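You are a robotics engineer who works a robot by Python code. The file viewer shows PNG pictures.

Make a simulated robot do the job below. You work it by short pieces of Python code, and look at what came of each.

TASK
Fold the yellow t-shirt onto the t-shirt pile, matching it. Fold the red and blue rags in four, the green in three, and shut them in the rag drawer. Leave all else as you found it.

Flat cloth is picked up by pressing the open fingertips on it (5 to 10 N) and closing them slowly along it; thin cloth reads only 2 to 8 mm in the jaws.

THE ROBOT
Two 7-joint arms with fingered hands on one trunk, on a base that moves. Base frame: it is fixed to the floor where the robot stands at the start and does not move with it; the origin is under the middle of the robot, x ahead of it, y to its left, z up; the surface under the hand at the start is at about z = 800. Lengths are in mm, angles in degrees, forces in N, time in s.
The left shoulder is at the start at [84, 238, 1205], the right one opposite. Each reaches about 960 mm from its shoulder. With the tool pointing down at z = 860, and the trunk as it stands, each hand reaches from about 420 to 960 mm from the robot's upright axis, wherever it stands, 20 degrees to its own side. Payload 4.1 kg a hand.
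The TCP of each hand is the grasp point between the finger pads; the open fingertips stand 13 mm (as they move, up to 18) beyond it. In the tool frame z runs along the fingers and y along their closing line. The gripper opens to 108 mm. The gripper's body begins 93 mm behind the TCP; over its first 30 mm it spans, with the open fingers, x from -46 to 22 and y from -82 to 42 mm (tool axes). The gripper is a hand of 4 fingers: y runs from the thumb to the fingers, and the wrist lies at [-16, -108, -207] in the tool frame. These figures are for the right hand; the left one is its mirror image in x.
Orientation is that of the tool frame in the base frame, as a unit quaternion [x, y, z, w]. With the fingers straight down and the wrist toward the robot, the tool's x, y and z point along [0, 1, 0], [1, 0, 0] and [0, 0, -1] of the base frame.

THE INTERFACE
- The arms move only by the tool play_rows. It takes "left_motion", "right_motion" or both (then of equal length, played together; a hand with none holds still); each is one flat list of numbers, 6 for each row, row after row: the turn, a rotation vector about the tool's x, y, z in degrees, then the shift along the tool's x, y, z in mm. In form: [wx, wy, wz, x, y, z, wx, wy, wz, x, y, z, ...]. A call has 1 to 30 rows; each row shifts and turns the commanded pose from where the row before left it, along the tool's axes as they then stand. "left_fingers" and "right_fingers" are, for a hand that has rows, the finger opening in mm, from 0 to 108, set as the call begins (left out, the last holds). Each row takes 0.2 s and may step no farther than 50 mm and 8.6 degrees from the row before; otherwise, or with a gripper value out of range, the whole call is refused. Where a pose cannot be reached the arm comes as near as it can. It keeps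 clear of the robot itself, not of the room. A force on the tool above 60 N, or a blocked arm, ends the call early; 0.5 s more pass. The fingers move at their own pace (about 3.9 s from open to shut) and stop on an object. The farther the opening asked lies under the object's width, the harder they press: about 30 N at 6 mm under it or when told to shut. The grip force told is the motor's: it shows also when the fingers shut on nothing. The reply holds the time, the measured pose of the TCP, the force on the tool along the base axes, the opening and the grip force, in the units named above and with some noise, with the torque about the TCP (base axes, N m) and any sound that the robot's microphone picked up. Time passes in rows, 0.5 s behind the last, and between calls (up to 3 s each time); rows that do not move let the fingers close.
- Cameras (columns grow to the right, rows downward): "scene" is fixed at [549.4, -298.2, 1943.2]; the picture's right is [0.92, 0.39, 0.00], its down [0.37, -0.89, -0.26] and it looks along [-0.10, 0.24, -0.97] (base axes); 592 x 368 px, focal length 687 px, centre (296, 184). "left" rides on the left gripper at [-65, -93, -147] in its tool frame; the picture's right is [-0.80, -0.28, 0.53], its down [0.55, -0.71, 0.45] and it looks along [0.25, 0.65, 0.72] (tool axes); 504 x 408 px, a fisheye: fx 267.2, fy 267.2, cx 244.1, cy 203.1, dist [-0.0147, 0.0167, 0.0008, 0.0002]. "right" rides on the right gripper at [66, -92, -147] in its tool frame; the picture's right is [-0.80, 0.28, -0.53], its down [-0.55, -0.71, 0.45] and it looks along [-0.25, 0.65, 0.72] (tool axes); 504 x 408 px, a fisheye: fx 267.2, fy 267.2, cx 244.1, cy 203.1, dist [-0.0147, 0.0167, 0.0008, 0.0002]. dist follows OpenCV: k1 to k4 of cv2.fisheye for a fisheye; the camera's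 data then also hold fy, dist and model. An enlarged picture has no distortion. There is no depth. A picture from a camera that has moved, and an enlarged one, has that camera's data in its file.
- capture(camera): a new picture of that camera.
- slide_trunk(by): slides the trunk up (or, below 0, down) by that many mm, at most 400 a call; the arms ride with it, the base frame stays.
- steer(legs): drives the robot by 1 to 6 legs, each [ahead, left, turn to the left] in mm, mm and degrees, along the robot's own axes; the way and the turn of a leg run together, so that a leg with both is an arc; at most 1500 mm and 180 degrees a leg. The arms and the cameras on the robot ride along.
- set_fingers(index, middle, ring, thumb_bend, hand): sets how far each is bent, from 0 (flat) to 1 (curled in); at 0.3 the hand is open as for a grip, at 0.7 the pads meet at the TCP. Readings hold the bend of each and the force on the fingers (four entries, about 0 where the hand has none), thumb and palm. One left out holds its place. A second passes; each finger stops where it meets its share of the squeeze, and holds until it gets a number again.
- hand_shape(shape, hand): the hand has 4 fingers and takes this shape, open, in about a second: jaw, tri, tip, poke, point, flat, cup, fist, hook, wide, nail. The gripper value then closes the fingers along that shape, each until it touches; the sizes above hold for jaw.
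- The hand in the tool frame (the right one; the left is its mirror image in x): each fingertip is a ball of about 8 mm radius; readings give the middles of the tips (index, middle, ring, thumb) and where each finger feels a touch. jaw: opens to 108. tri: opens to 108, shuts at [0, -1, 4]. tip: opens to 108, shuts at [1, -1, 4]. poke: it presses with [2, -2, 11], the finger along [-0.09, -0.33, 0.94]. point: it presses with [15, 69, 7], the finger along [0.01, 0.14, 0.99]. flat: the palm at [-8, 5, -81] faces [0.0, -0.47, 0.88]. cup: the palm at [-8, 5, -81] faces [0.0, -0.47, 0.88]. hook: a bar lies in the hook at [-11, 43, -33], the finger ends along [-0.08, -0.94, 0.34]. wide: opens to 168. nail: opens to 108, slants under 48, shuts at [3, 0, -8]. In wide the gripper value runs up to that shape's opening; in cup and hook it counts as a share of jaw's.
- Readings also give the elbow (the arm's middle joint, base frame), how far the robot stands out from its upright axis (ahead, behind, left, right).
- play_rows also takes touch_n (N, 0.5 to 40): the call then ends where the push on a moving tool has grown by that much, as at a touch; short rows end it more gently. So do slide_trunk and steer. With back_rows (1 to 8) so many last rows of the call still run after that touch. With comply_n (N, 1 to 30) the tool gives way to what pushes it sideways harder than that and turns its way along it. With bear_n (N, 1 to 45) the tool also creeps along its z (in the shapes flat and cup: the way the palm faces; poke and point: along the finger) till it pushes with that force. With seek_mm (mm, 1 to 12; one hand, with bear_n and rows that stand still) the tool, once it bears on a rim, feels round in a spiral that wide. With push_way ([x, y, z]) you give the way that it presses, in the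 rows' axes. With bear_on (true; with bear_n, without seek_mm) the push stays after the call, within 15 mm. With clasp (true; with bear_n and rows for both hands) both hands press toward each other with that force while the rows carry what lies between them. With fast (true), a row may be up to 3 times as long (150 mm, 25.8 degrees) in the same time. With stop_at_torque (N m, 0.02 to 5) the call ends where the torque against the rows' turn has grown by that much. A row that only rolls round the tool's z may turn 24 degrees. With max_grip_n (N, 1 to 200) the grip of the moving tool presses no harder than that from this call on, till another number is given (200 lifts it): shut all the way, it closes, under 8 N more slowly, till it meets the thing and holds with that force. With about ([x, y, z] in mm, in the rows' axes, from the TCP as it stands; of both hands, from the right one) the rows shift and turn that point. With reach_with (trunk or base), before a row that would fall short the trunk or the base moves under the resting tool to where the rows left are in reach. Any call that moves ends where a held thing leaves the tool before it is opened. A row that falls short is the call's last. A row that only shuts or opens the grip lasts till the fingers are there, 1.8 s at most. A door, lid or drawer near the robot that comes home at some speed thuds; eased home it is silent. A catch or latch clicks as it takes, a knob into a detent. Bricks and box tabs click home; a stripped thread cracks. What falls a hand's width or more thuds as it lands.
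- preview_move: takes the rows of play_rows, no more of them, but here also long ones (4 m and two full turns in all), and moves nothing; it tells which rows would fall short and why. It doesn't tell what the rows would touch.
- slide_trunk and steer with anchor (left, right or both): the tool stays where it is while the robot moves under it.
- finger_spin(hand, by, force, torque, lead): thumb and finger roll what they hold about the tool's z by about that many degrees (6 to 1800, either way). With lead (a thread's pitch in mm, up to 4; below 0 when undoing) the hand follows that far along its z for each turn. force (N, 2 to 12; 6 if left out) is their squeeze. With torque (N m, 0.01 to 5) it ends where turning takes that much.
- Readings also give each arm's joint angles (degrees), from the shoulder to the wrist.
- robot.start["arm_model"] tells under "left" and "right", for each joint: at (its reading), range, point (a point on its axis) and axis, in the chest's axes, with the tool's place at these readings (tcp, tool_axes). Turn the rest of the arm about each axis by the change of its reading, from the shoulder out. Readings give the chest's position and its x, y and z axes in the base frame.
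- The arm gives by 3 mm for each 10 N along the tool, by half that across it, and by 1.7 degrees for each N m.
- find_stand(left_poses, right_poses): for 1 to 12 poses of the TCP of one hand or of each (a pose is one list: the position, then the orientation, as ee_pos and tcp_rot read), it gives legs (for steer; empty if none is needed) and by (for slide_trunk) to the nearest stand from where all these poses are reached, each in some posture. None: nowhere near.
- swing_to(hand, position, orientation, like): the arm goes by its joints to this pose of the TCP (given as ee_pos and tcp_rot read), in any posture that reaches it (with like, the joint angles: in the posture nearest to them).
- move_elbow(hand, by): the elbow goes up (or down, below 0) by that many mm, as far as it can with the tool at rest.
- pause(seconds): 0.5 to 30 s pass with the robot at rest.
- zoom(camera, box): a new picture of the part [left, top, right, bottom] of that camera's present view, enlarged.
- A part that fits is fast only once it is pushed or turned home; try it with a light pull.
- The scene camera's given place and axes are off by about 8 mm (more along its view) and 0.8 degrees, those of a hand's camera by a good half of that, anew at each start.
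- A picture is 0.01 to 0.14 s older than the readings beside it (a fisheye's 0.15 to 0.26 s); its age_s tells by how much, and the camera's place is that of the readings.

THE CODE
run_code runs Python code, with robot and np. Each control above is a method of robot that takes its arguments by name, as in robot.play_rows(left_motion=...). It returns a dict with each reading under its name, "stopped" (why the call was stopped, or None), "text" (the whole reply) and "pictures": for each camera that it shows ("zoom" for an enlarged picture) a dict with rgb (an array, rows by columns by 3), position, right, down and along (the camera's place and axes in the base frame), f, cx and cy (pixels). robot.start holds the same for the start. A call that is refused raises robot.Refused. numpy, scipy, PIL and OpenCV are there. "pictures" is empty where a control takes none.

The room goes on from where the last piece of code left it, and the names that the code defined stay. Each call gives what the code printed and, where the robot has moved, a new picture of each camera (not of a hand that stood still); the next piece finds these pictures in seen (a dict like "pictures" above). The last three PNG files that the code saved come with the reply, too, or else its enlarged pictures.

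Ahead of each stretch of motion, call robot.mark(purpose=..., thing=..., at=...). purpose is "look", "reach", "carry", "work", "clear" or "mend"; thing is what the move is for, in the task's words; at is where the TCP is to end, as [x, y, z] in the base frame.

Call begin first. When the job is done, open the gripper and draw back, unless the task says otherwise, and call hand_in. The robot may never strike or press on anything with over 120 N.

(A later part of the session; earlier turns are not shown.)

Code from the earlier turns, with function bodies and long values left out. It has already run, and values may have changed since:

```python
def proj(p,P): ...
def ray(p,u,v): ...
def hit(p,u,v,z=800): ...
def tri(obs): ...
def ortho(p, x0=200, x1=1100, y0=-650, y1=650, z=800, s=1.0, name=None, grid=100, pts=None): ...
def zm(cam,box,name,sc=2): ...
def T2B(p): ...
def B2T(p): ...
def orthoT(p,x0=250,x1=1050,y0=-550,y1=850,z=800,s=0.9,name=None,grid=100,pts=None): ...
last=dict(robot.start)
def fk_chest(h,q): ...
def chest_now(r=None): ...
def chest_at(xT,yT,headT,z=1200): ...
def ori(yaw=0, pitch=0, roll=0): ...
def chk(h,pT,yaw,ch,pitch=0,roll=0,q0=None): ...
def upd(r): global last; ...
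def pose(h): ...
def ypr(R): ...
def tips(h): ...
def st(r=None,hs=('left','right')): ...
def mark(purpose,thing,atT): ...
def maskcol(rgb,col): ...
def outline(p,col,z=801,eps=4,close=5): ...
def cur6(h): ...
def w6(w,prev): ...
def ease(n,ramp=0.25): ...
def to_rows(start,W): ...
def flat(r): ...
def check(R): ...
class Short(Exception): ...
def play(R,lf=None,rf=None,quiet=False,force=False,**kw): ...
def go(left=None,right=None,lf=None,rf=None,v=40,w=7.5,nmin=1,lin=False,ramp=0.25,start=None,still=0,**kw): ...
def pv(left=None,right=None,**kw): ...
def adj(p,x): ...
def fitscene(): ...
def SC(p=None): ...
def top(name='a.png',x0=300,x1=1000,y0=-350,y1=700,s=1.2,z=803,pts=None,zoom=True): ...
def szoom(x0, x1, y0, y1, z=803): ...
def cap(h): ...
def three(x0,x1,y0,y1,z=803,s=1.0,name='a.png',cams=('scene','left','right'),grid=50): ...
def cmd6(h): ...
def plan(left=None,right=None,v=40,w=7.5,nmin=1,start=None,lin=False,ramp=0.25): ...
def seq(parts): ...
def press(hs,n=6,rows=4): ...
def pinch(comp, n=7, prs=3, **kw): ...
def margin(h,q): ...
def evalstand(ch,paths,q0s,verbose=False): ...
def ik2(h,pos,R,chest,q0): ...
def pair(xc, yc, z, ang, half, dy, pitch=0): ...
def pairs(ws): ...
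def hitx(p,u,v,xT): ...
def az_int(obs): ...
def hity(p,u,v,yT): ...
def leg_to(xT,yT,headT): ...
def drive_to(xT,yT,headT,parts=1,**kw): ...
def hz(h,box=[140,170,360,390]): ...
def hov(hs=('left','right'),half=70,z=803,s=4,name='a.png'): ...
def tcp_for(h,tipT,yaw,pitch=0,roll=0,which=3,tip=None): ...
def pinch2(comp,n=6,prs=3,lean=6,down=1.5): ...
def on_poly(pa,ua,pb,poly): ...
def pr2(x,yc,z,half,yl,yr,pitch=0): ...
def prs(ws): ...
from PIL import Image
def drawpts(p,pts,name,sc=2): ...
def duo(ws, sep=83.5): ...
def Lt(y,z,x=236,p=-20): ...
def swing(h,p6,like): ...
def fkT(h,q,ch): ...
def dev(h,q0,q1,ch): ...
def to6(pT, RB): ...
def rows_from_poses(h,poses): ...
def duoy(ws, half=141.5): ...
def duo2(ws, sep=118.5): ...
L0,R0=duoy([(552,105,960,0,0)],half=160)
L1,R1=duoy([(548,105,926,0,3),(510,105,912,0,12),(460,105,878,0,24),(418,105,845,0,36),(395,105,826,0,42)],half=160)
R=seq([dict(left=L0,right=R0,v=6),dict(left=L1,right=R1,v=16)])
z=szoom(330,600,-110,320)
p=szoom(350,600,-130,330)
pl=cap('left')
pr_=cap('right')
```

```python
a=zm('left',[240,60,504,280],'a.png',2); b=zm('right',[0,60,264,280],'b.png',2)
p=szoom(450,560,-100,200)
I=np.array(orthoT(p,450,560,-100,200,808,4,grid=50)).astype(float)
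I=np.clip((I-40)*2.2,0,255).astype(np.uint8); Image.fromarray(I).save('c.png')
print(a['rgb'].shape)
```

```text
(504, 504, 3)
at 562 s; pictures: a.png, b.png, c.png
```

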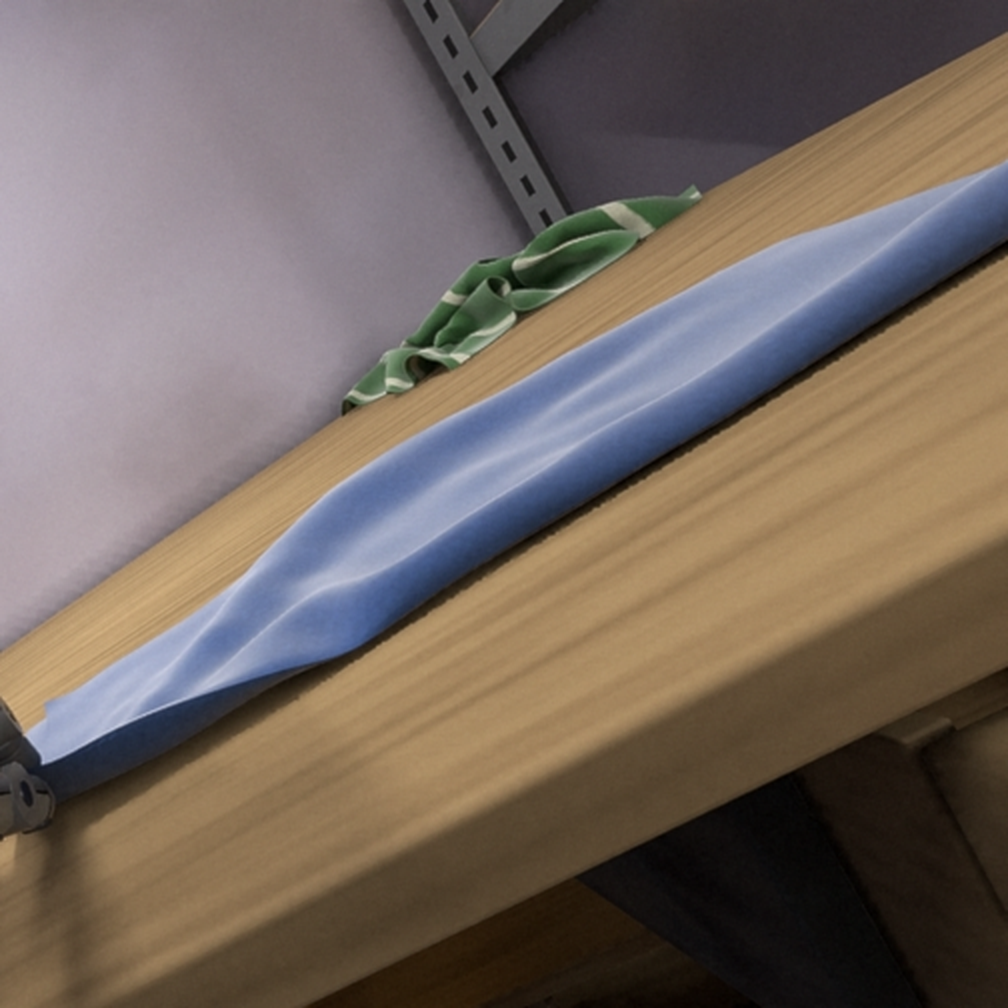

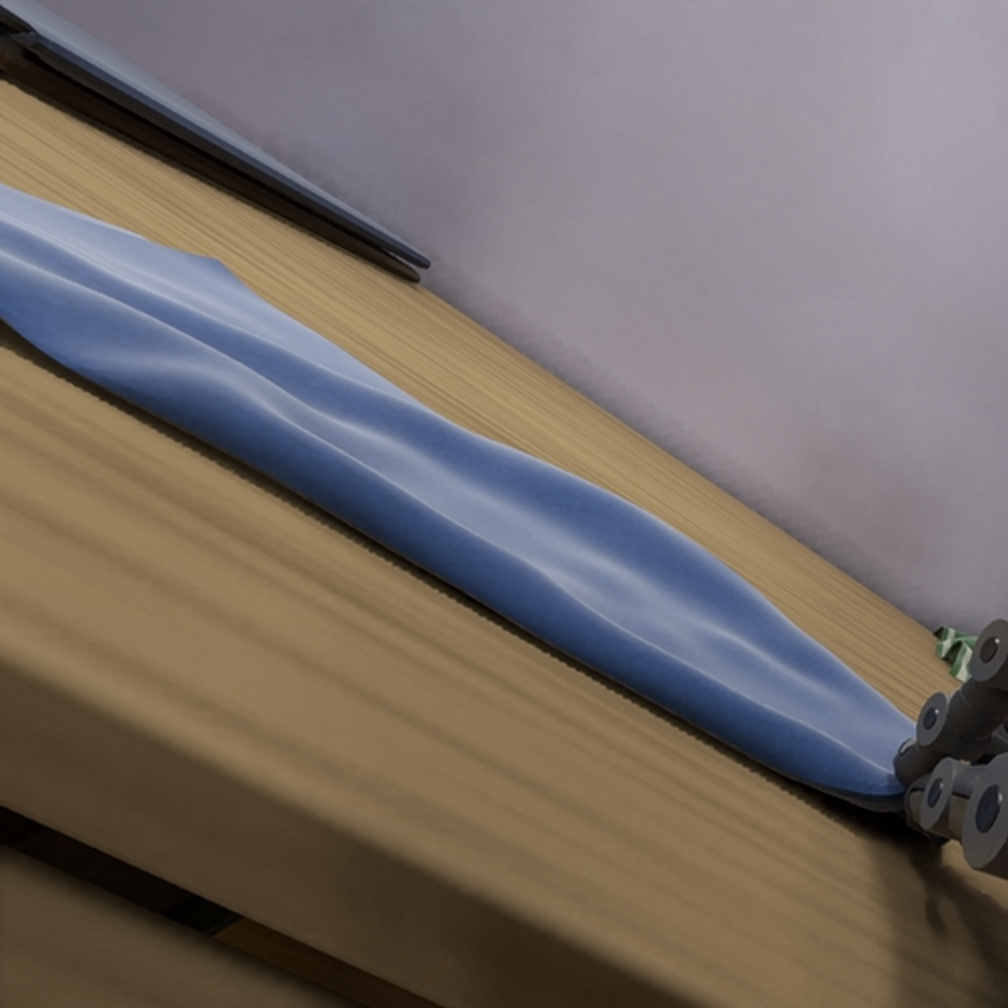

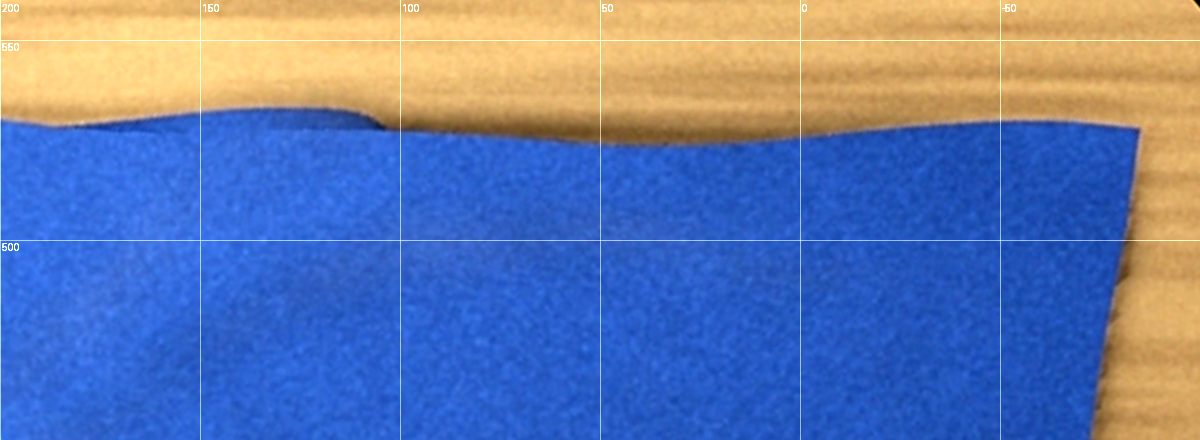

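```python
def bl(ws,yl=266,yr=-55):
    return [[x,yl,z,-3,p,0] for x,z,p in ws],[[x,yr,z,3,p,0] for x,z,p in ws]
mark('mend','blue rag',[520,105,1000])
L,R_=bl([(405,870,38),(440,935,30),(520,1000,20)])
r=go(left=L,right=R_,v=25)
a=zm('left',[200,120,504,408],'a.png',1.5); b=zm('right',[0,120,304,408],'b.png',1.5)
```

```text
left T [ 520.2  266.  1000.5] ypr [-2.9 20.   0.1] F [1.3 0.1 1.4] gap 0.0 grip 30.0 ff [0.0, 0.0, 0.0, 0.1, 0.0, 0.0] elb [ 106.  510. 1256.] q [ 60.  82. -84. 119.  10. -44.  94.]
right T [519.5 -54.2 999.3] ypr [ 3.2 20.  -0.2] F [0.9 1.3 0.6] gap 0.0 grip 30.0 ff [0.1, 0.0, 0.1, 0.0, 0.1, 0.0] elb [ 309. -412. 1230.] q [ 82.  36. -95. 113.  20. -81. 109.]
t 565.0 robot T [-151.  -71.] -0.2 chest z 1234.1
at 566 s; pictures: scene, right, left, a.png, b.png
```

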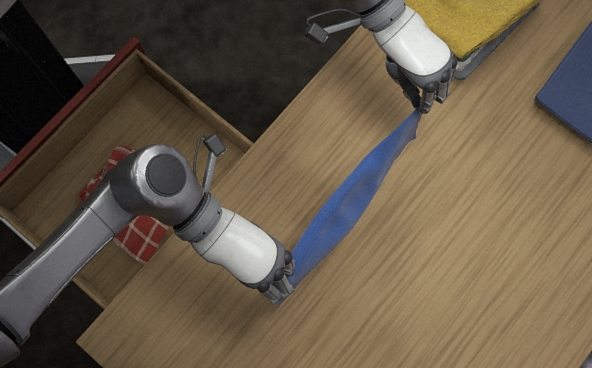

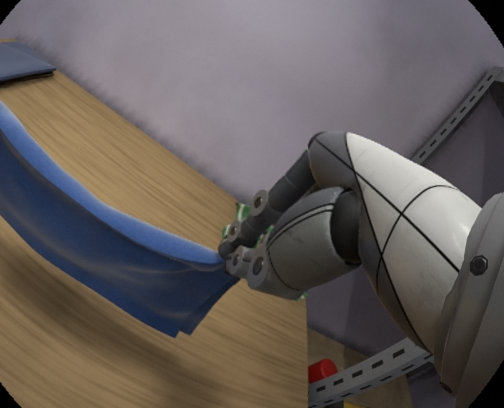

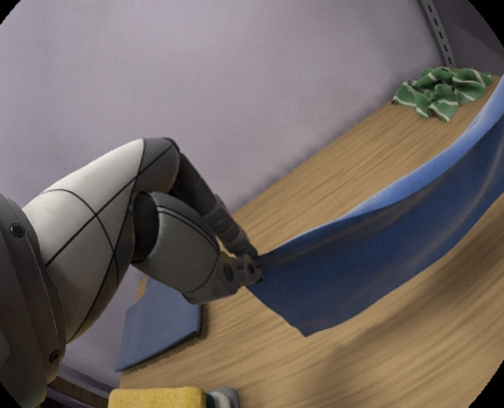

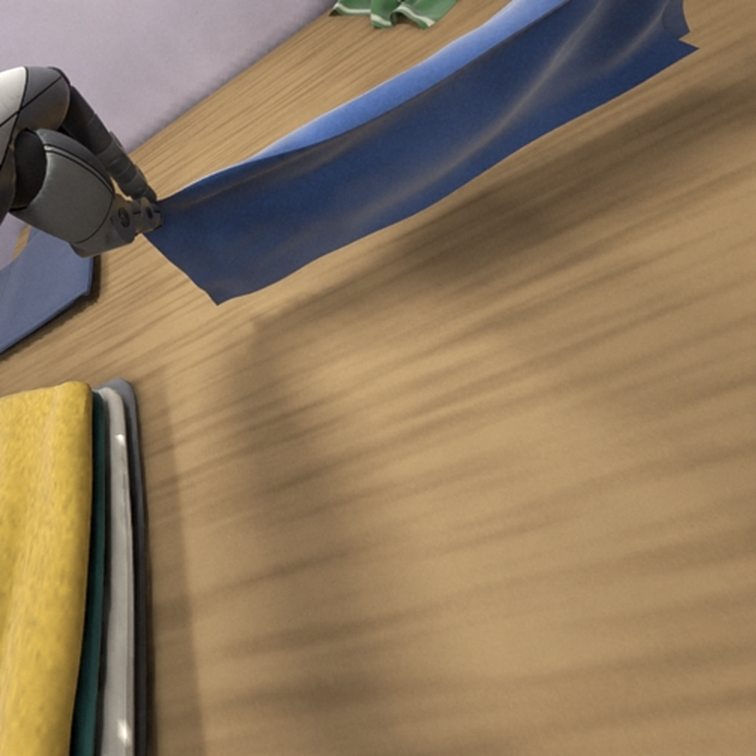

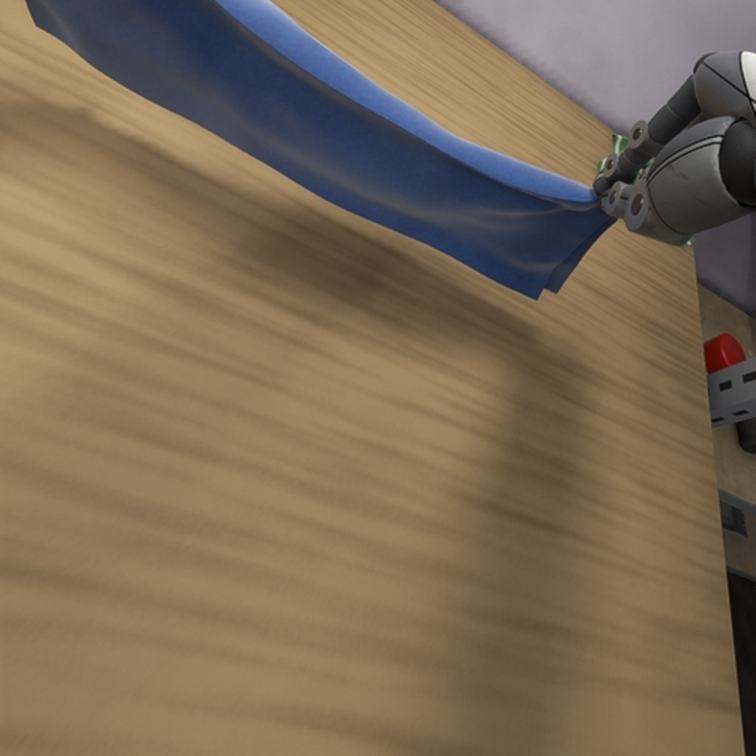

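```python
for n,(u1,v1,u2,v2) in dict(nearR=(698,48,538,298),farR=(688,33,556,292),L=(219,304,33,27)).items():
    X,res=tri([(a,u1/1.5,v1/1.5),(b,u2/1.5,v2/1.5)]); print(n,B2T(X).round(0),res)
p=szoom(430,600,-130,330,900)
Image.fromarray(p['rgb']).resize((p['rgb'].shape[1]*2,p['rgb'].shape[0]*2),Image.LANCZOS).save('c.png')
for pt in (0,-15,-25):
    for h,y,yw in (('left',266,-3),('right',-55,3)):
        print(h,pt,chk(h,[560,y,826],yw,chest_now(),pt,0,q0=last[h+'_joints'] if h+'_joints' in last else None))
```

```text
nearR [524. -74. 849.] [0.3 0.3]
farR [537. -89. 847.] [0.1 0.1]
L [519. 287. 858.] [2.1 2.1]
Traceback (most recent call last):
  File "code185", line 7, in <module>
    print(h,pt,chk(h,[560,y,826],yw,chest_now(),pt,0,q0=last[h+'_joints'] if h+'_joints' in last else None))
               ~~~^^^^^^^^^^^^^^^^^^^^^^^^^^^^^^^^^^^^^^^^^^^^^^^^^^^^^^^^^^^^^^^^^^^^^^^^^^^^^^^^^^^^^^^^^
  File "code6", line 42, in chk
    q,e,ea,pts=ik(h,T2B(pT),ori(yaw,pitch,roll),ch,q0)
               ~~^^^^^^^^^^^^^^^^^^^^^^^^^^^^^^^^^^^^^
  File "code52", line 8, in ik2
    s=least_squares(f,q0,bounds=(rg[:,0],rg[:,1]),max_nfev=60)
ValueError: Initial guess is outside of provided bounds
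at 566 s; pictures: c.png
```

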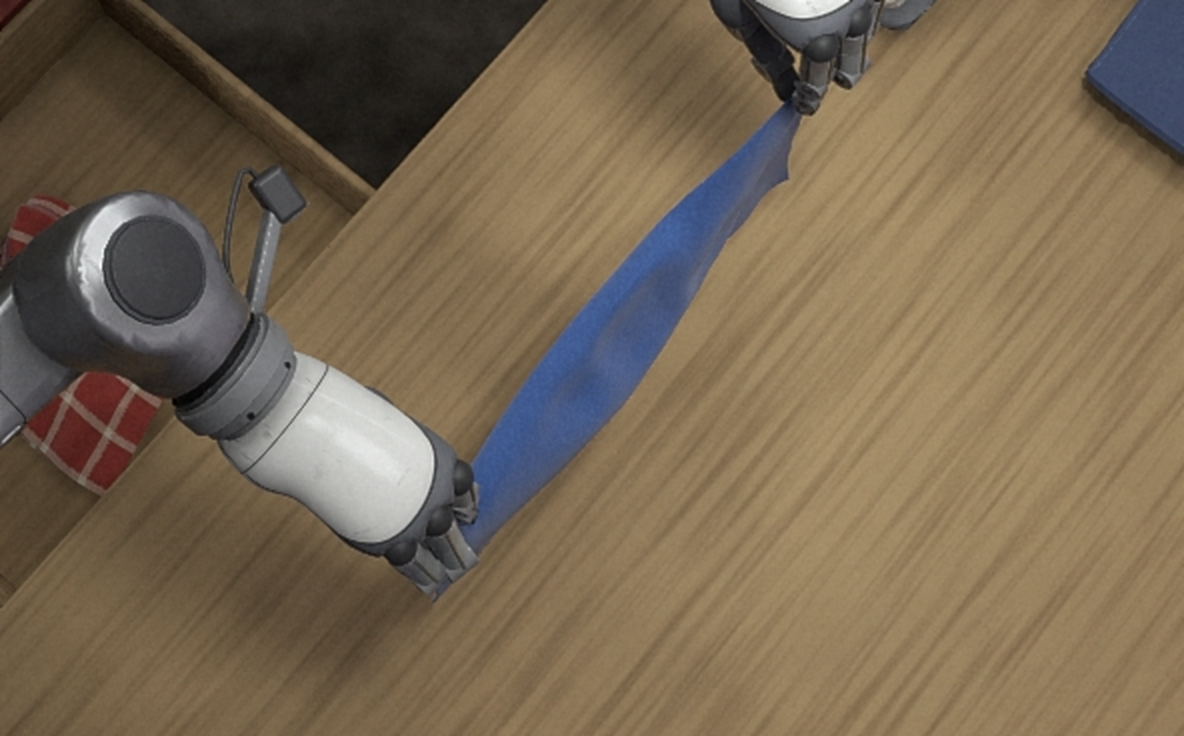

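```python
for z in (840,850):
    print('z',z)
    print('left cam',[B2T(hit(a,u/1.5,v/1.5,z)).round(0)[:2].tolist() for u,v in [(219,304),(280,280),(340,250),(400,222),(450,193),(500,160),(550,131),(600,104),(650,75),(698,48)]])
    print('right cam',[B2T(hit(b,u/1.5,v/1.5,z)).round(0)[:2].tolist() for u,v in [(33,27),(80,58),(150,98),(220,137),(280,175),(330,203),(400,229),(470,264),(538,298)]])
    print('scene far',[B2T(hit(p,u/2,v/2,z)).round(0)[:2].tolist() for u,v in [(788,180),(732,238),(700,285),(665,345),(625,403),(570,458),(520,505),(485,545)]])
print('scene near (z=980)',[B2T(hit(p,u/2,v/2,980)).round(0)[:2].tolist() for u,v in [(780,110),(700,185),(630,260),(560,335),(510,400),(475,460)]])
print([k for k in last.keys()])
```

```text
z 840
left cam [[531.0, 293.0], [524.0, 233.0], [523.0, 177.0], [520.0, 128.0], [522.0, 87.0], [526.0, 46.0], [527.0, 10.0], [527.0, -23.0], [529.0, -55.0], [529.0, -84.0]]
right cam [[526.0, 306.0], [523.0, 275.0], [522.0, 233.0], [521.0, 187.0], [518.0, 142.0], [517.0, 104.0], [524.0, 54.0], [526.0, -8.0], [528.0, -76.0]]
scene far [[533.0, 282.0], [528.0, 226.0], [532.0, 187.0], [539.0, 141.0], [543.0, 94.0], [538.0, 43.0], [532.0, -0.0], [531.0, -34.0]]
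z 850
left cam [[526.0, 290.0], [519.0, 232.0], [518.0, 178.0], [515.0, 131.0], [517.0, 92.0], [520.0, 52.0], [522.0, 17.0], [522.0, -14.0], [523.0, -45.0], [524.0, -73.0]]
right cam [[521.0, 295.0], [518.0, 265.0], [517.0, 224.0], [516.0, 180.0], [512.0, 137.0], [511.0, 100.0], [519.0, 52.0], [521.0, -8.0], [523.0, -73.0]]
scene far [[533.0, 278.0], [529.0, 223.0], [532.0, 184.0], [540.0, 138.0], [543.0, 92.0], [538.0, 42.0], [533.0, -1.0], [532.0, -35.0]]
scene near (z=980) [[513.0, 262.0], [505.0, 195.0], [501.0, 134.0], [498.0, 74.0], [500.0, 26.0], [507.0, -12.0]]
['stopped', 'text', 'time_s', 'left_ee_pos', 'left_tcp_rot', 'left_wrist_force', 'left_ft_torque', 'left_finger_gap', 'left_grip_force', 'left_shape', 'left_bend', 'left_finger forces', 'left_fingertips', 'left_joint angles', 'left_elbow', 'right_ee_pos', 'right_tcp_rot', 'right_wrist_force', 'right_ft_torque', 'right_finger_gap', 'right_grip_force', 'right_shape', 'right_bend', 'right_finger forces', 'right_fingertips', 'right_joint angles', 'right_elbow', 'trunk travel left (down, up)', 'robot x, y, heading', 'stands out', 'chest position', 'chest axes', 'pictures', 'arm_model', 'right hand out of reach, approached as far as the arm can', "left joints allow a turn about the tool's z of", "right joints allow a turn about the tool's z of", 'right_touch', 'left_mean force', 'right_mean force', 'the left forearm leant on something, up to 21 N', 'the left forearm leant on something, up to 22 N', 'the left forearm leant on something, up to 19 N', 'the left forearm leant on something, up to 6 N', 'cut short', 'left_touch', 'stopped in row 1 (left hand)', 'stopped in row 3 (right hand)']
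at 566 s; pictures: none, as the robot has not moved
```

```python
mark('mend','blue rag',[510,105,826])
L1,R1=bl([(420,992,18),(325,978,14),(280,955,10),(272,925,8),(295,912,6)])
L2,R2=bl([(345,910,3),(405,898,-3),(455,870,-10),(493,840,-16),(510,826,-18)])
R=seq([dict(left=L1,right=R1,v=30),dict(left=L2,right=R2,v=16)])
bad,t=check(R); print(bad); print(t[:600]); print(len(R['left']))
```

```text
['left hand would fall short: row 5 (row 5: joint 3, 4 at its end (1 is at the shoulder); short by 19.0 mm and 1.0 degrees; another posture of the arm reaches the last pose; with reach_with the robot looks for a place from which the rows are in reach)']
left hand would fall short: row 5 (row 5: joint 3, 4 at its end (1 is at the shoulder); short by 19.0 mm and 1.0 degrees; another posture of the arm reaches the last pose; with reach_with the robot looks for a place from which the rows are in reach)
left fingertips at the last pose, as now bent (base frame): [[565.0, 107.0, 821.0], [584.0, 113.0, 887.0], [590.0, 129.0, 895.0], [554.0, 112.0, 826.0]]
right fingertips at the last pose, as now bent (base frame): [[477.0, -189.0, 821.0], [468.0, -211.0, 825.0], [465.0, -225.0, 827.0], [468.0, -195.0, 826.0]]
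33
at 566 s; pictures: scene
```

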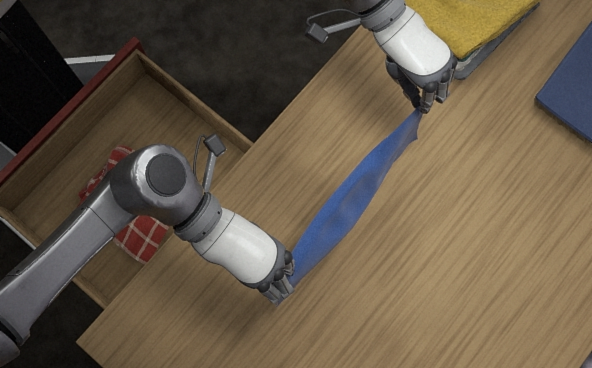

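```python
for p0 in (0,-8,-14):
    L1,R1=bl([(420,988,(20+p0)/2-3),(335,970,p0),(288,950,p0),(280,925,p0),(298,912,p0)])
    L2,R2=bl([(345,910,p0),(405,898,min(p0,-5)),(455,870,min(p0,-10)),(493,840,-16),(510,826,-18)])
    R=seq([dict(left=L1,right=R1,v=30),dict(left=L2,right=R2,v=16)])
    bad,t=check(R); print(p0,bad, len(R['left']))
print(last['trunk travel left (down, up)'])
```

```text
0 ['left hand would fall short: row 5 (row 5: joint 3, 4 at its end (1 is at the shoulder); short by 18.0 mm and 0.0 degrees; another posture of the arm reaches the last pose; with reach_with the robot looks for a place from which the rows are in reach)'] 32
-8 ['left hand would fall short: row 5 (row 5: joint 3, 4 at its end (1 is at the shoulder); short by 10.0 mm and 0.0 degrees; another posture of the arm reaches the last pose; with reach_with the robot looks for a place from which the rows are in reach)'] 32
-14 [] 32
[-738.0, 202.0]
at 566 s; pictures: scene
```

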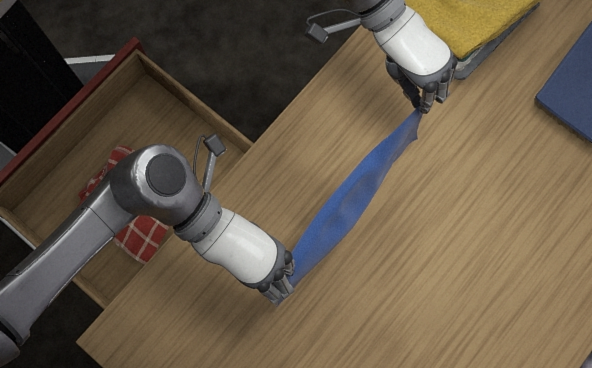

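```python
qL=np.array(last['left_joint angles']); qR=np.array(last['right_joint angles'])
```

```text
at 566 s; pictures: none, as the robot has not moved
```

```python
for bx,by in ((-228,-71),(-228,0),(-200,-20)):
    ch=chest_at(bx,by,0,1234); print('---',bx,by)
    chk('left',[280,266,930],-3,ch,0,0,qL); chk('right',[280,-55,930],3,ch,0,0,qR)
    a1=chk('left',[500,266,826],-3,ch,-18,0,qL); a2=chk('right',[500,-55,826],3,ch,-18,0,qR)
    b1=chk('left',[478,103,814],-45,ch,0,0,a1); b2=chk('right',[378,103,814],45,ch,0,0,a2)
    b1=chk('left',[478,103,814],-90,ch,0,0,b1); b2=chk('right',[378,103,814],90,ch,0,0,b2)
    c1=chk('left',[478,103,995],-90,ch,0,0,b1); c2=chk('right',[378,103,995],90,ch,0,0,b2)
    c1=chk('left',[246,80,870],-90,ch,0,0,c1); c2=chk('right',[146,80,870],90,ch,0,0,c2)
    c1=chk('left',[246,-75,703],-90,ch,-25,0,c1); c2=chk('right',[146,-75,703],90,ch,25,0,c2)
```

```text
--- -228 -71
left [280, 266, 930] -3 err 0 0 [ 60.  90. -95. 137.  21. -49.  90.] elbow [ -20.  528. 1282.] wrist [ 173.  288. 1137.]
right [280, -55, 930] 3 err 0 0 [ 77.  34. -95. 130.  34. -91. 115.] elbow [ 229. -409. 1195.] wrist [ 173.  -77. 1137.]
left [500, 266, 826] -3 err 0 0 [ 63.  53. -79.  77.  70. -54.  41.] elbow [ 156.  397. 1165.] wrist [ 462.  284. 1056.]
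right [500, -55, 826] 3 err 0 0 [ 73.  18. -83.  65.  62. -64.  66.] elbow [ 230. -313. 1137.] wrist [ 462.  -73. 1056.]
left [478, 103, 814] -45 err 0 0 [ 60.  50. -81.  90.  64. -32.  16.] elbow [ 156.  386. 1139.] wrist [ 413.  191. 1021.]
right [378, 103, 814] 45 err 0 0 [ 67.  15. -89.  85.  36. -49.  59.] elbow [ 214. -304. 1094.] wrist [ 313.   15. 1021.]
left [478, 103, 814] -90 err 0 0 [ 59.  39. -61.  65. 105. -63. -65.] elbow [ 183.  326. 1112.] wrist [ 494.  211. 1021.]
right [378, 103, 814] 90 err 0 0 [ 66.  12. -75.  74.  81. -47. -23.] elbow [ 213. -289. 1092.] wrist [ 394.   -5. 1021.]
left [478, 103, 995] -90 err 0 0 [ 70.  49. -57.  79. 110. -72. -52.] elbow [ 187.  365. 1204.] wrist [ 494.  211. 1202.]
right [378, 103, 995] 90 err 0 0 [ 79.  20. -67.  87.  87. -58. -12.] elbow [ 243. -314. 1191.] wrist [ 394.   -5. 1202.]
left [246, 80, 870] -90 err 0 0 [ 41.  61. -57. 127.  81. -55. -25.] elbow [  62.  465. 1112.] wrist [ 262.  188. 1077.]
right [146, 80, 870] 90 err 0 0 [ 52.  20. -76. 123.  45. -66.  17.] elbow [ 166. -365. 1019.] wrist [ 162.  -28. 1077.]
left [246, -75, 703] -90 err 0 0 [ 47.  23. -79.  99.  51. -71.  -5.] elbow [144. 251. 999.] wrist [262. -64. 936.]
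right [146, -75, 703] 90 err 0 0 [ 40.  46. -96. 111.  47.  -1. -10.] elbow [  78. -539. 1026.] wrist [ 162. -260.  845.]
--- -228 0
left [280, 266, 930] -3 err 0 0 [ 62.  81. -95. 140.  21. -62.  95.] elbow [  37.  577. 1253.] wrist [ 173.  288. 1137.]
right [280, -55, 930] 3 err 0 0 [ 75.  45. -96. 136.  30. -87. 112.] elbow [ 202. -410. 1205.] wrist [ 173.  -77. 1137.]
left [500, 266, 826] -3 err 0 0 [ 65.  48. -82.  80.  67. -55.  50.] elbow [ 176.  441. 1164.] wrist [ 462.  284. 1056.]
right [500, -55, 826] 3 err 0 0 [ 71.  27. -84.  73.  62. -62.  65.] elbow [ 226. -306. 1146.] wrist [ 462.  -73. 1056.]
left [478, 103, 814] -45 err 0 0 [ 63.  43. -84.  89.  57. -33.  28.] elbow [ 181.  417. 1135.] wrist [ 413.  191. 1021.]
right [378, 103, 814] 45 err 0 0 [ 65.  25. -88.  94.  34. -48.  58.] elbow [ 209. -301. 1096.] wrist [ 313.   15. 1021.]
left [478, 103, 814] -90 err 0 0 [ 62.  34. -66.  66. 104. -58. -59.] elbow [ 200.  362. 1117.] wrist [ 494.  211. 1021.]
right [378, 103, 814] 90 err 0 0 [ 63.  22. -74.  83.  81. -48. -24.] elbow [ 208. -287. 1089.] wrist [ 394.   -5. 1021.]
left [478, 103, 995] -90 err 0 0 [ 74.  44. -62.  79. 109. -67. -46.] elbow [ 207.  400. 1212.] wrist [ 494.  211. 1202.]
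right [378, 103, 995] 90 err 0 0 [ 76.  29. -66.  95.  89. -59. -13.] elbow [ 235. -310. 1189.] wrist [ 394.   -5. 1202.]
left [246, 80, 870] -90 err 0 0 [ 45.  53. -62. 127.  73. -56. -15.] elbow [ 102.  492. 1090.] wrist [ 262.  188. 1077.]
right [146, 80, 870] 90 err 0 0 [ 47.  30. -74. 131.  46. -66.  13.] elbow [ 143. -365. 1017.] wrist [ 162.  -28. 1077.]
left [246, -75, 703] -90 err 0 0 [ 52.  14. -83.  91.  53. -69.  -2.] elbow [ 163.  256. 1008.] wrist [262. -64. 936.]
right [146, -75, 703] 90 err 0 0 [ 13.  47. -54. 114.  90. -36. -63.] elbow [ -54. -498.  969.] wrist [ 162. -261.  845.]
--- -200 -20
left [280, 266, 930] -3 err 0 0 [ 60.  86. -96. 144.  17. -60.  96.] elbow [  34.  571. 1263.] wrist [ 173.  288. 1137.]
right [280, -55, 930] 3 err 0 0 [ 76.  41. -98. 139.  30. -91. 117.] elbow [ 241. -404. 1202.] wrist [ 173.  -77. 1137.]
left [500, 266, 826] -3 err 0 0 [ 65.  54. -85.  87.  65. -53.  53.] elbow [ 186.  450. 1177.] wrist [ 462.  284. 1056.]
right [500, -55, 826] 3 err 0 0 [ 72.  28. -86.  80.  60. -64.  72.] elbow [ 254. -330. 1150.] wrist [ 462.  -73. 1056.]
left [478, 103, 814] -45 err 0 0 [ 62.  48. -87.  95.  52. -32.  33.] elbow [ 195.  425. 1143.] wrist [ 413.  191. 1021.]
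right [378, 103, 814] 45 err 0 0 [ 66.  23. -91.  97.  31. -50.  64.] elbow [ 241. -309. 1099.] wrist [ 313.   15. 1021.]
left [478, 103, 814] -90 err 0 0 [ 61.  40. -69.  76. 105. -54. -56.] elbow [ 214.  381. 1125.] wrist [ 494.  211. 1021.]
right [378, 103, 814] 90 err 0 0 [ 66.  22. -80.  88.  78. -43. -15.] elbow [ 243. -303. 1103.] wrist [ 394.   -5. 1021.]
left [478, 103, 995] -90 err 0 0 [ 73.  50. -65.  88. 111. -63. -44.] elbow [ 218.  414. 1223.] wrist [ 494.  211. 1202.]
right [378, 103, 995] 90 err 0 0 [ 79.  30. -71. 100.  88. -54.  -7.] elbow [ 266. -325. 1208.] wrist [ 394.   -5. 1202.]
left [246, 80, 870] -90 err 0 0 [ 44.  57. -64. 132.  71. -53. -13.] elbow [ 111.  496. 1102.] wrist [ 262.  188. 1077.]
right [146, 80, 870] 90 err 0 0 [ 50.  28. -80. 132.  41. -65.  21.] elbow [ 185. -366. 1025.] wrist [ 162.  -28. 1077.]
left [246, -75, 703] -90 err 0 0 [ 50.  18. -84.  98.  50. -70.   2.] elbow [ 182.  262. 1001.] wrist [262. -64. 936.]
right [146, -75, 703] 90 err 0 0 [ 23.  51. -73. 118.  84. -20. -53.] elbow [  18. -530. 1003.] wrist [ 162. -261.  845.]
at 566 s; pictures: none, as the robot has not moved
```

```python
mark('mend','blue rag',[500,105,826])
drive_to(-228,-71,0)
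print(cur6('left').round(1),cur6('right').round(1))
L1,R1=bl([(375,985,14),(320,972,9),(284,950,6),(277,925,4),(296,912,2)])
L2,R2=bl([(345,910,0),(400,898,-5),(448,870,-11),(485,840,-16),(502,826,-18)])
R=seq([dict(left=L1,right=R1,v=26),dict(left=L2,right=R2,v=15)])
r=play(R)
p=szoom(320,570,-130,330)
I=orthoT(p,320,570,-130,330,808,2.4,name='a.png',grid=50)
```

```text
leg [-76.5   0.    0.2]
[ 4.4170e+02  2.6850e+02  1.0003e+03 -2.7000e+00  2.0000e+01  1.0000e-01] [ 4.426e+02 -5.080e+01  9.997e+02  3.400e+00  1.990e+01 -2.000e-01]
left T [502.4 266.4 825.9] ypr [ -3.  -17.8  -0. ] F [ 0.8 -0.4  0.7] gap 0.0 grip 30.4 ff [0.1, 0.1, 0.0, 0.0, 0.1, 0.0] elb [ 170.  391. 1215.] q [ 73.  54. -98.  79.  77. -44.  46.]
right T [501.3 -55.3 826.6] ypr [  2.9 -17.7  -0.3] F [1.9 2.2 1.4] gap 0.0 grip 29.7 ff [0.1, 0.1, 0.1, 0.0, 0.0, 0.0] elb [ 239. -317. 1165.] q [ 77.  20. -91.  68.  66. -60.  70.]
t 575.8 robot T [-223.  -69.] 0.2 chest z 1233.7
at 576 s; pictures: scene, right, left, a.png
```

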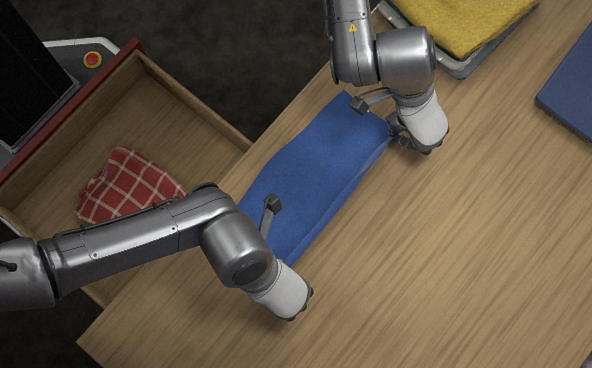

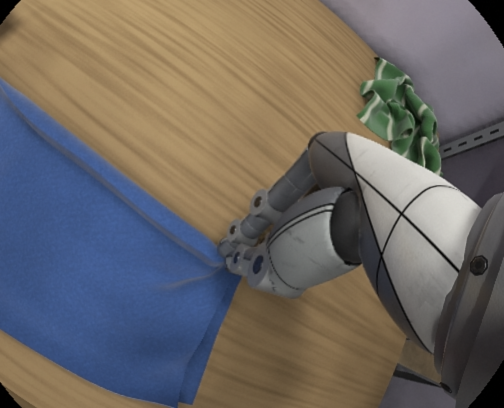

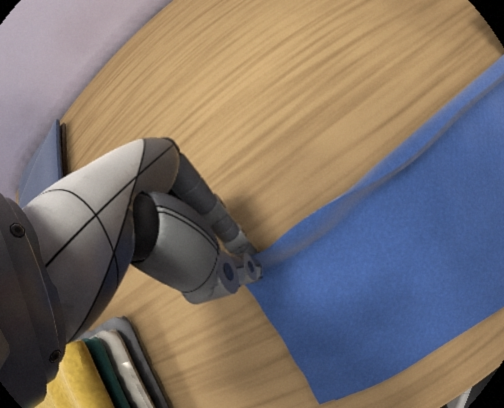

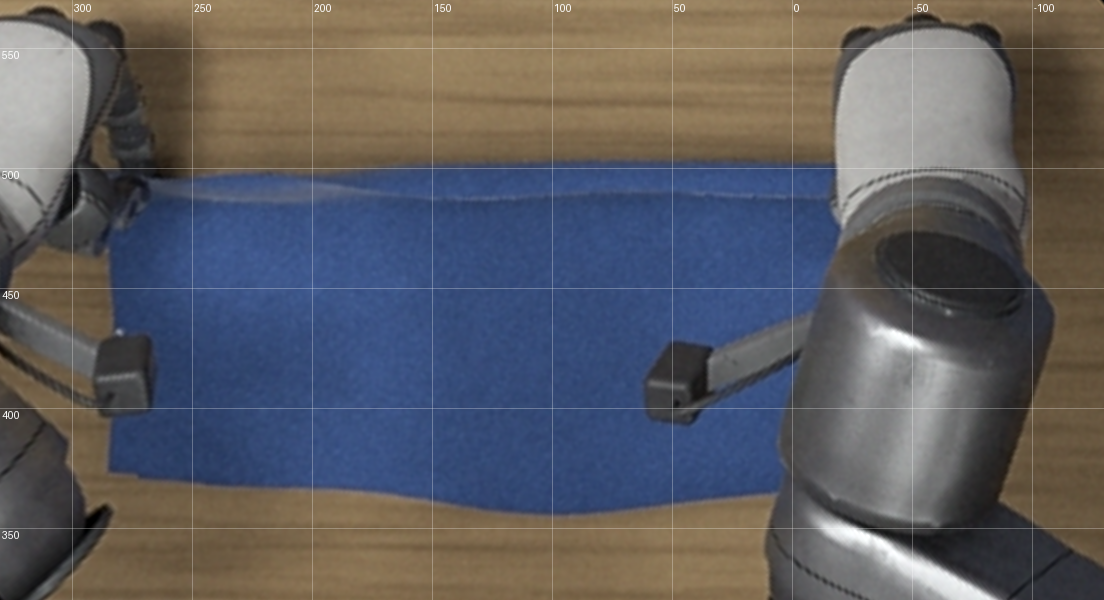

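```python
a=zm('left',[230,30,504,408],'a.png',1.6); b=zm('right',[0,60,274,408],'b.png',1.6)
```

```text
at 576 s; pictures: a.png, b.png
```

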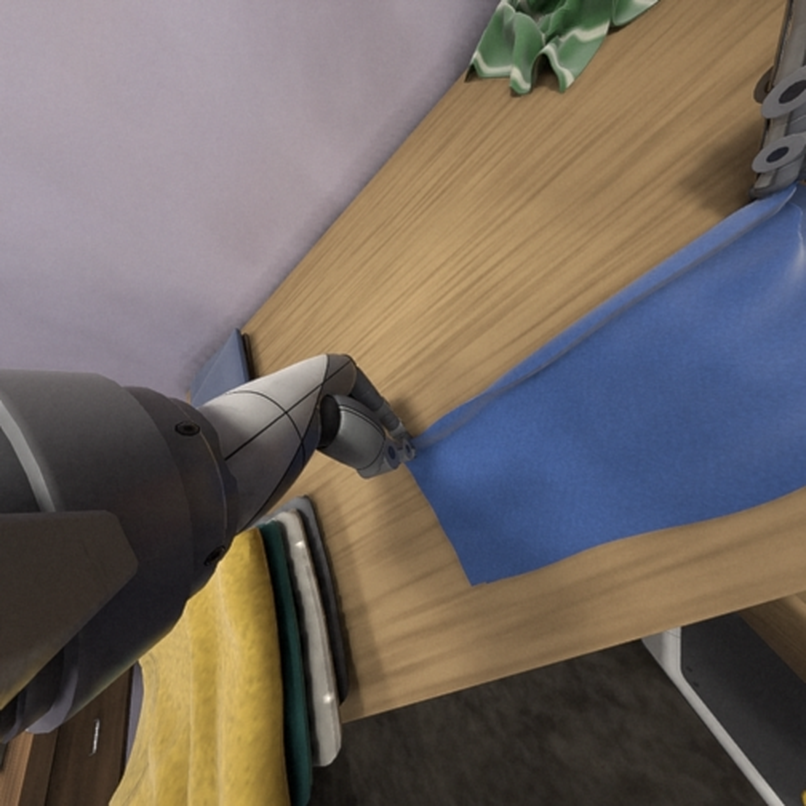

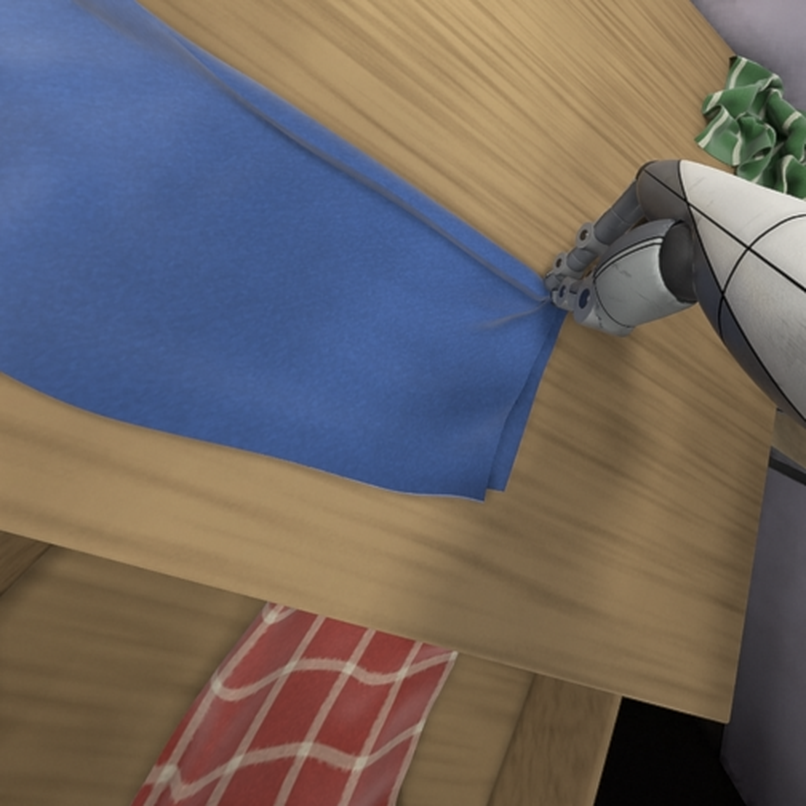

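```python
mark('clear','blue rag',[520,105,880])
r=upd(robot.play_rows(left_motion=[0]*24,right_motion=[0]*24,left_fingers=24,right_fingers=24))
L,R_=bl([(510,836,-18),(522,856,-15),(525,885,-8)])
r=go(left=L,right=R_,v=16,quiet=True)
mark('reach','red rag',[205,-140,790])
r=go(left=[[520,275,900,-15,0,0]],right=[[450,-85,900,2,0,0],[300,-125,890,0,8,0],[220,-138,850,0,10,0],[205,-140,800,0,10,0]],v=40,rf=0,lf=48)
p=szoom(320,570,-130,330)
I=orthoT(p,320,570,-130,330,808,2.4,name='a.png',grid=50)
b=cap('right'); orthoT(b,0,400,-290,130,688,2.2,name='b.png',grid=50)
```

```text
left T [518.9 275.  900.3] ypr [-14.7   0.1   0.4] F [ 1.1  0.3 -0.4] gap 46.0 grip 0.0 ff [0.0, 0.0, 0.1, 0.0, 0.0, 0.1] elb [ 123.  447. 1238.] q [ 72.  66. -94.  92.  60. -31.  48.]
right T [ 204.3 -139.9  799.2] ypr [ 0.1 10.1 -0.1] F [0.5 0.4 1.9] gap 0.0 grip 3.3 ff [0.1, 0.0, 0.0, 0.0, 0.1, 0.1] elb [ 166. -466. 1067.] q [  57.   37. -114.  132.   -4. -100.  124.]
t 583.0 robot T [-223.  -69.] 0.2 chest z 1227.6
at 583 s; pictures: scene, right, left, a.png, b.png
```

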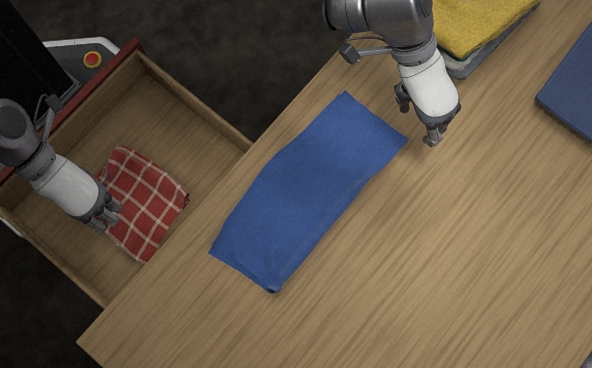

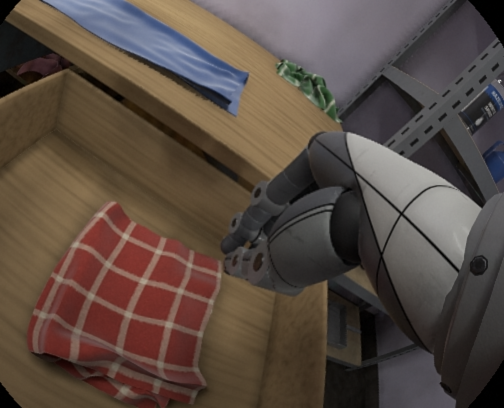

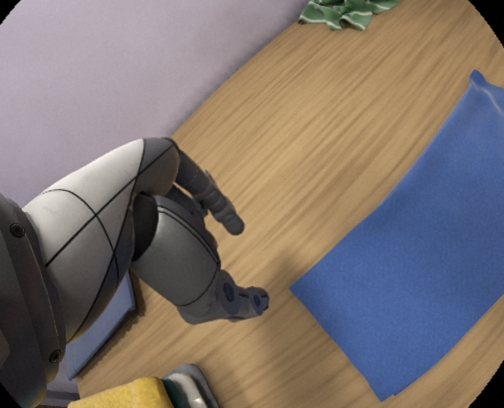

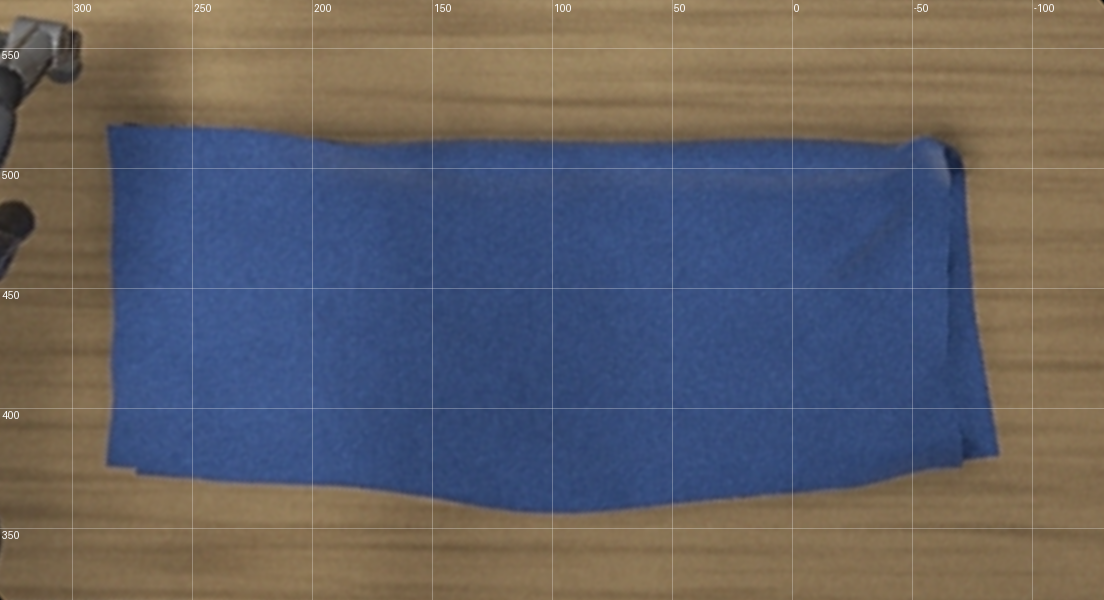

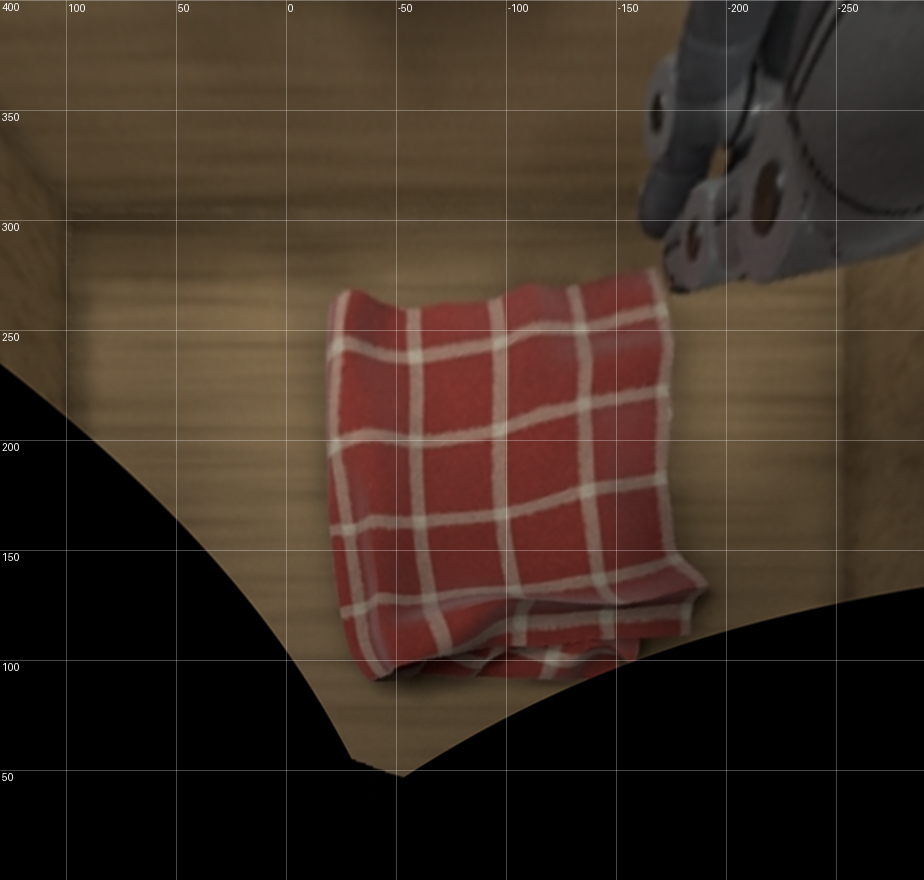

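```python
a=zm('right',[10,180,250,408],'a.png',2)
p=szoom(0,330,-280,130,690)
I=orthoT(p,0,330,-280,130,690,2.4,name='b.png',grid=50)
print([B2T(hit(b,u,v,678)).round(0).tolist() for u,v in [(52,130),(274,290),(262,400),(0,165)]])
```

```text
[[307.0, 107.0, 678.0], [289.0, -259.0, 678.0], [138.0, -267.0, 678.0], [219.0, 110.0, 678.0]]
at 583 s; pictures: a.png, b.png
```

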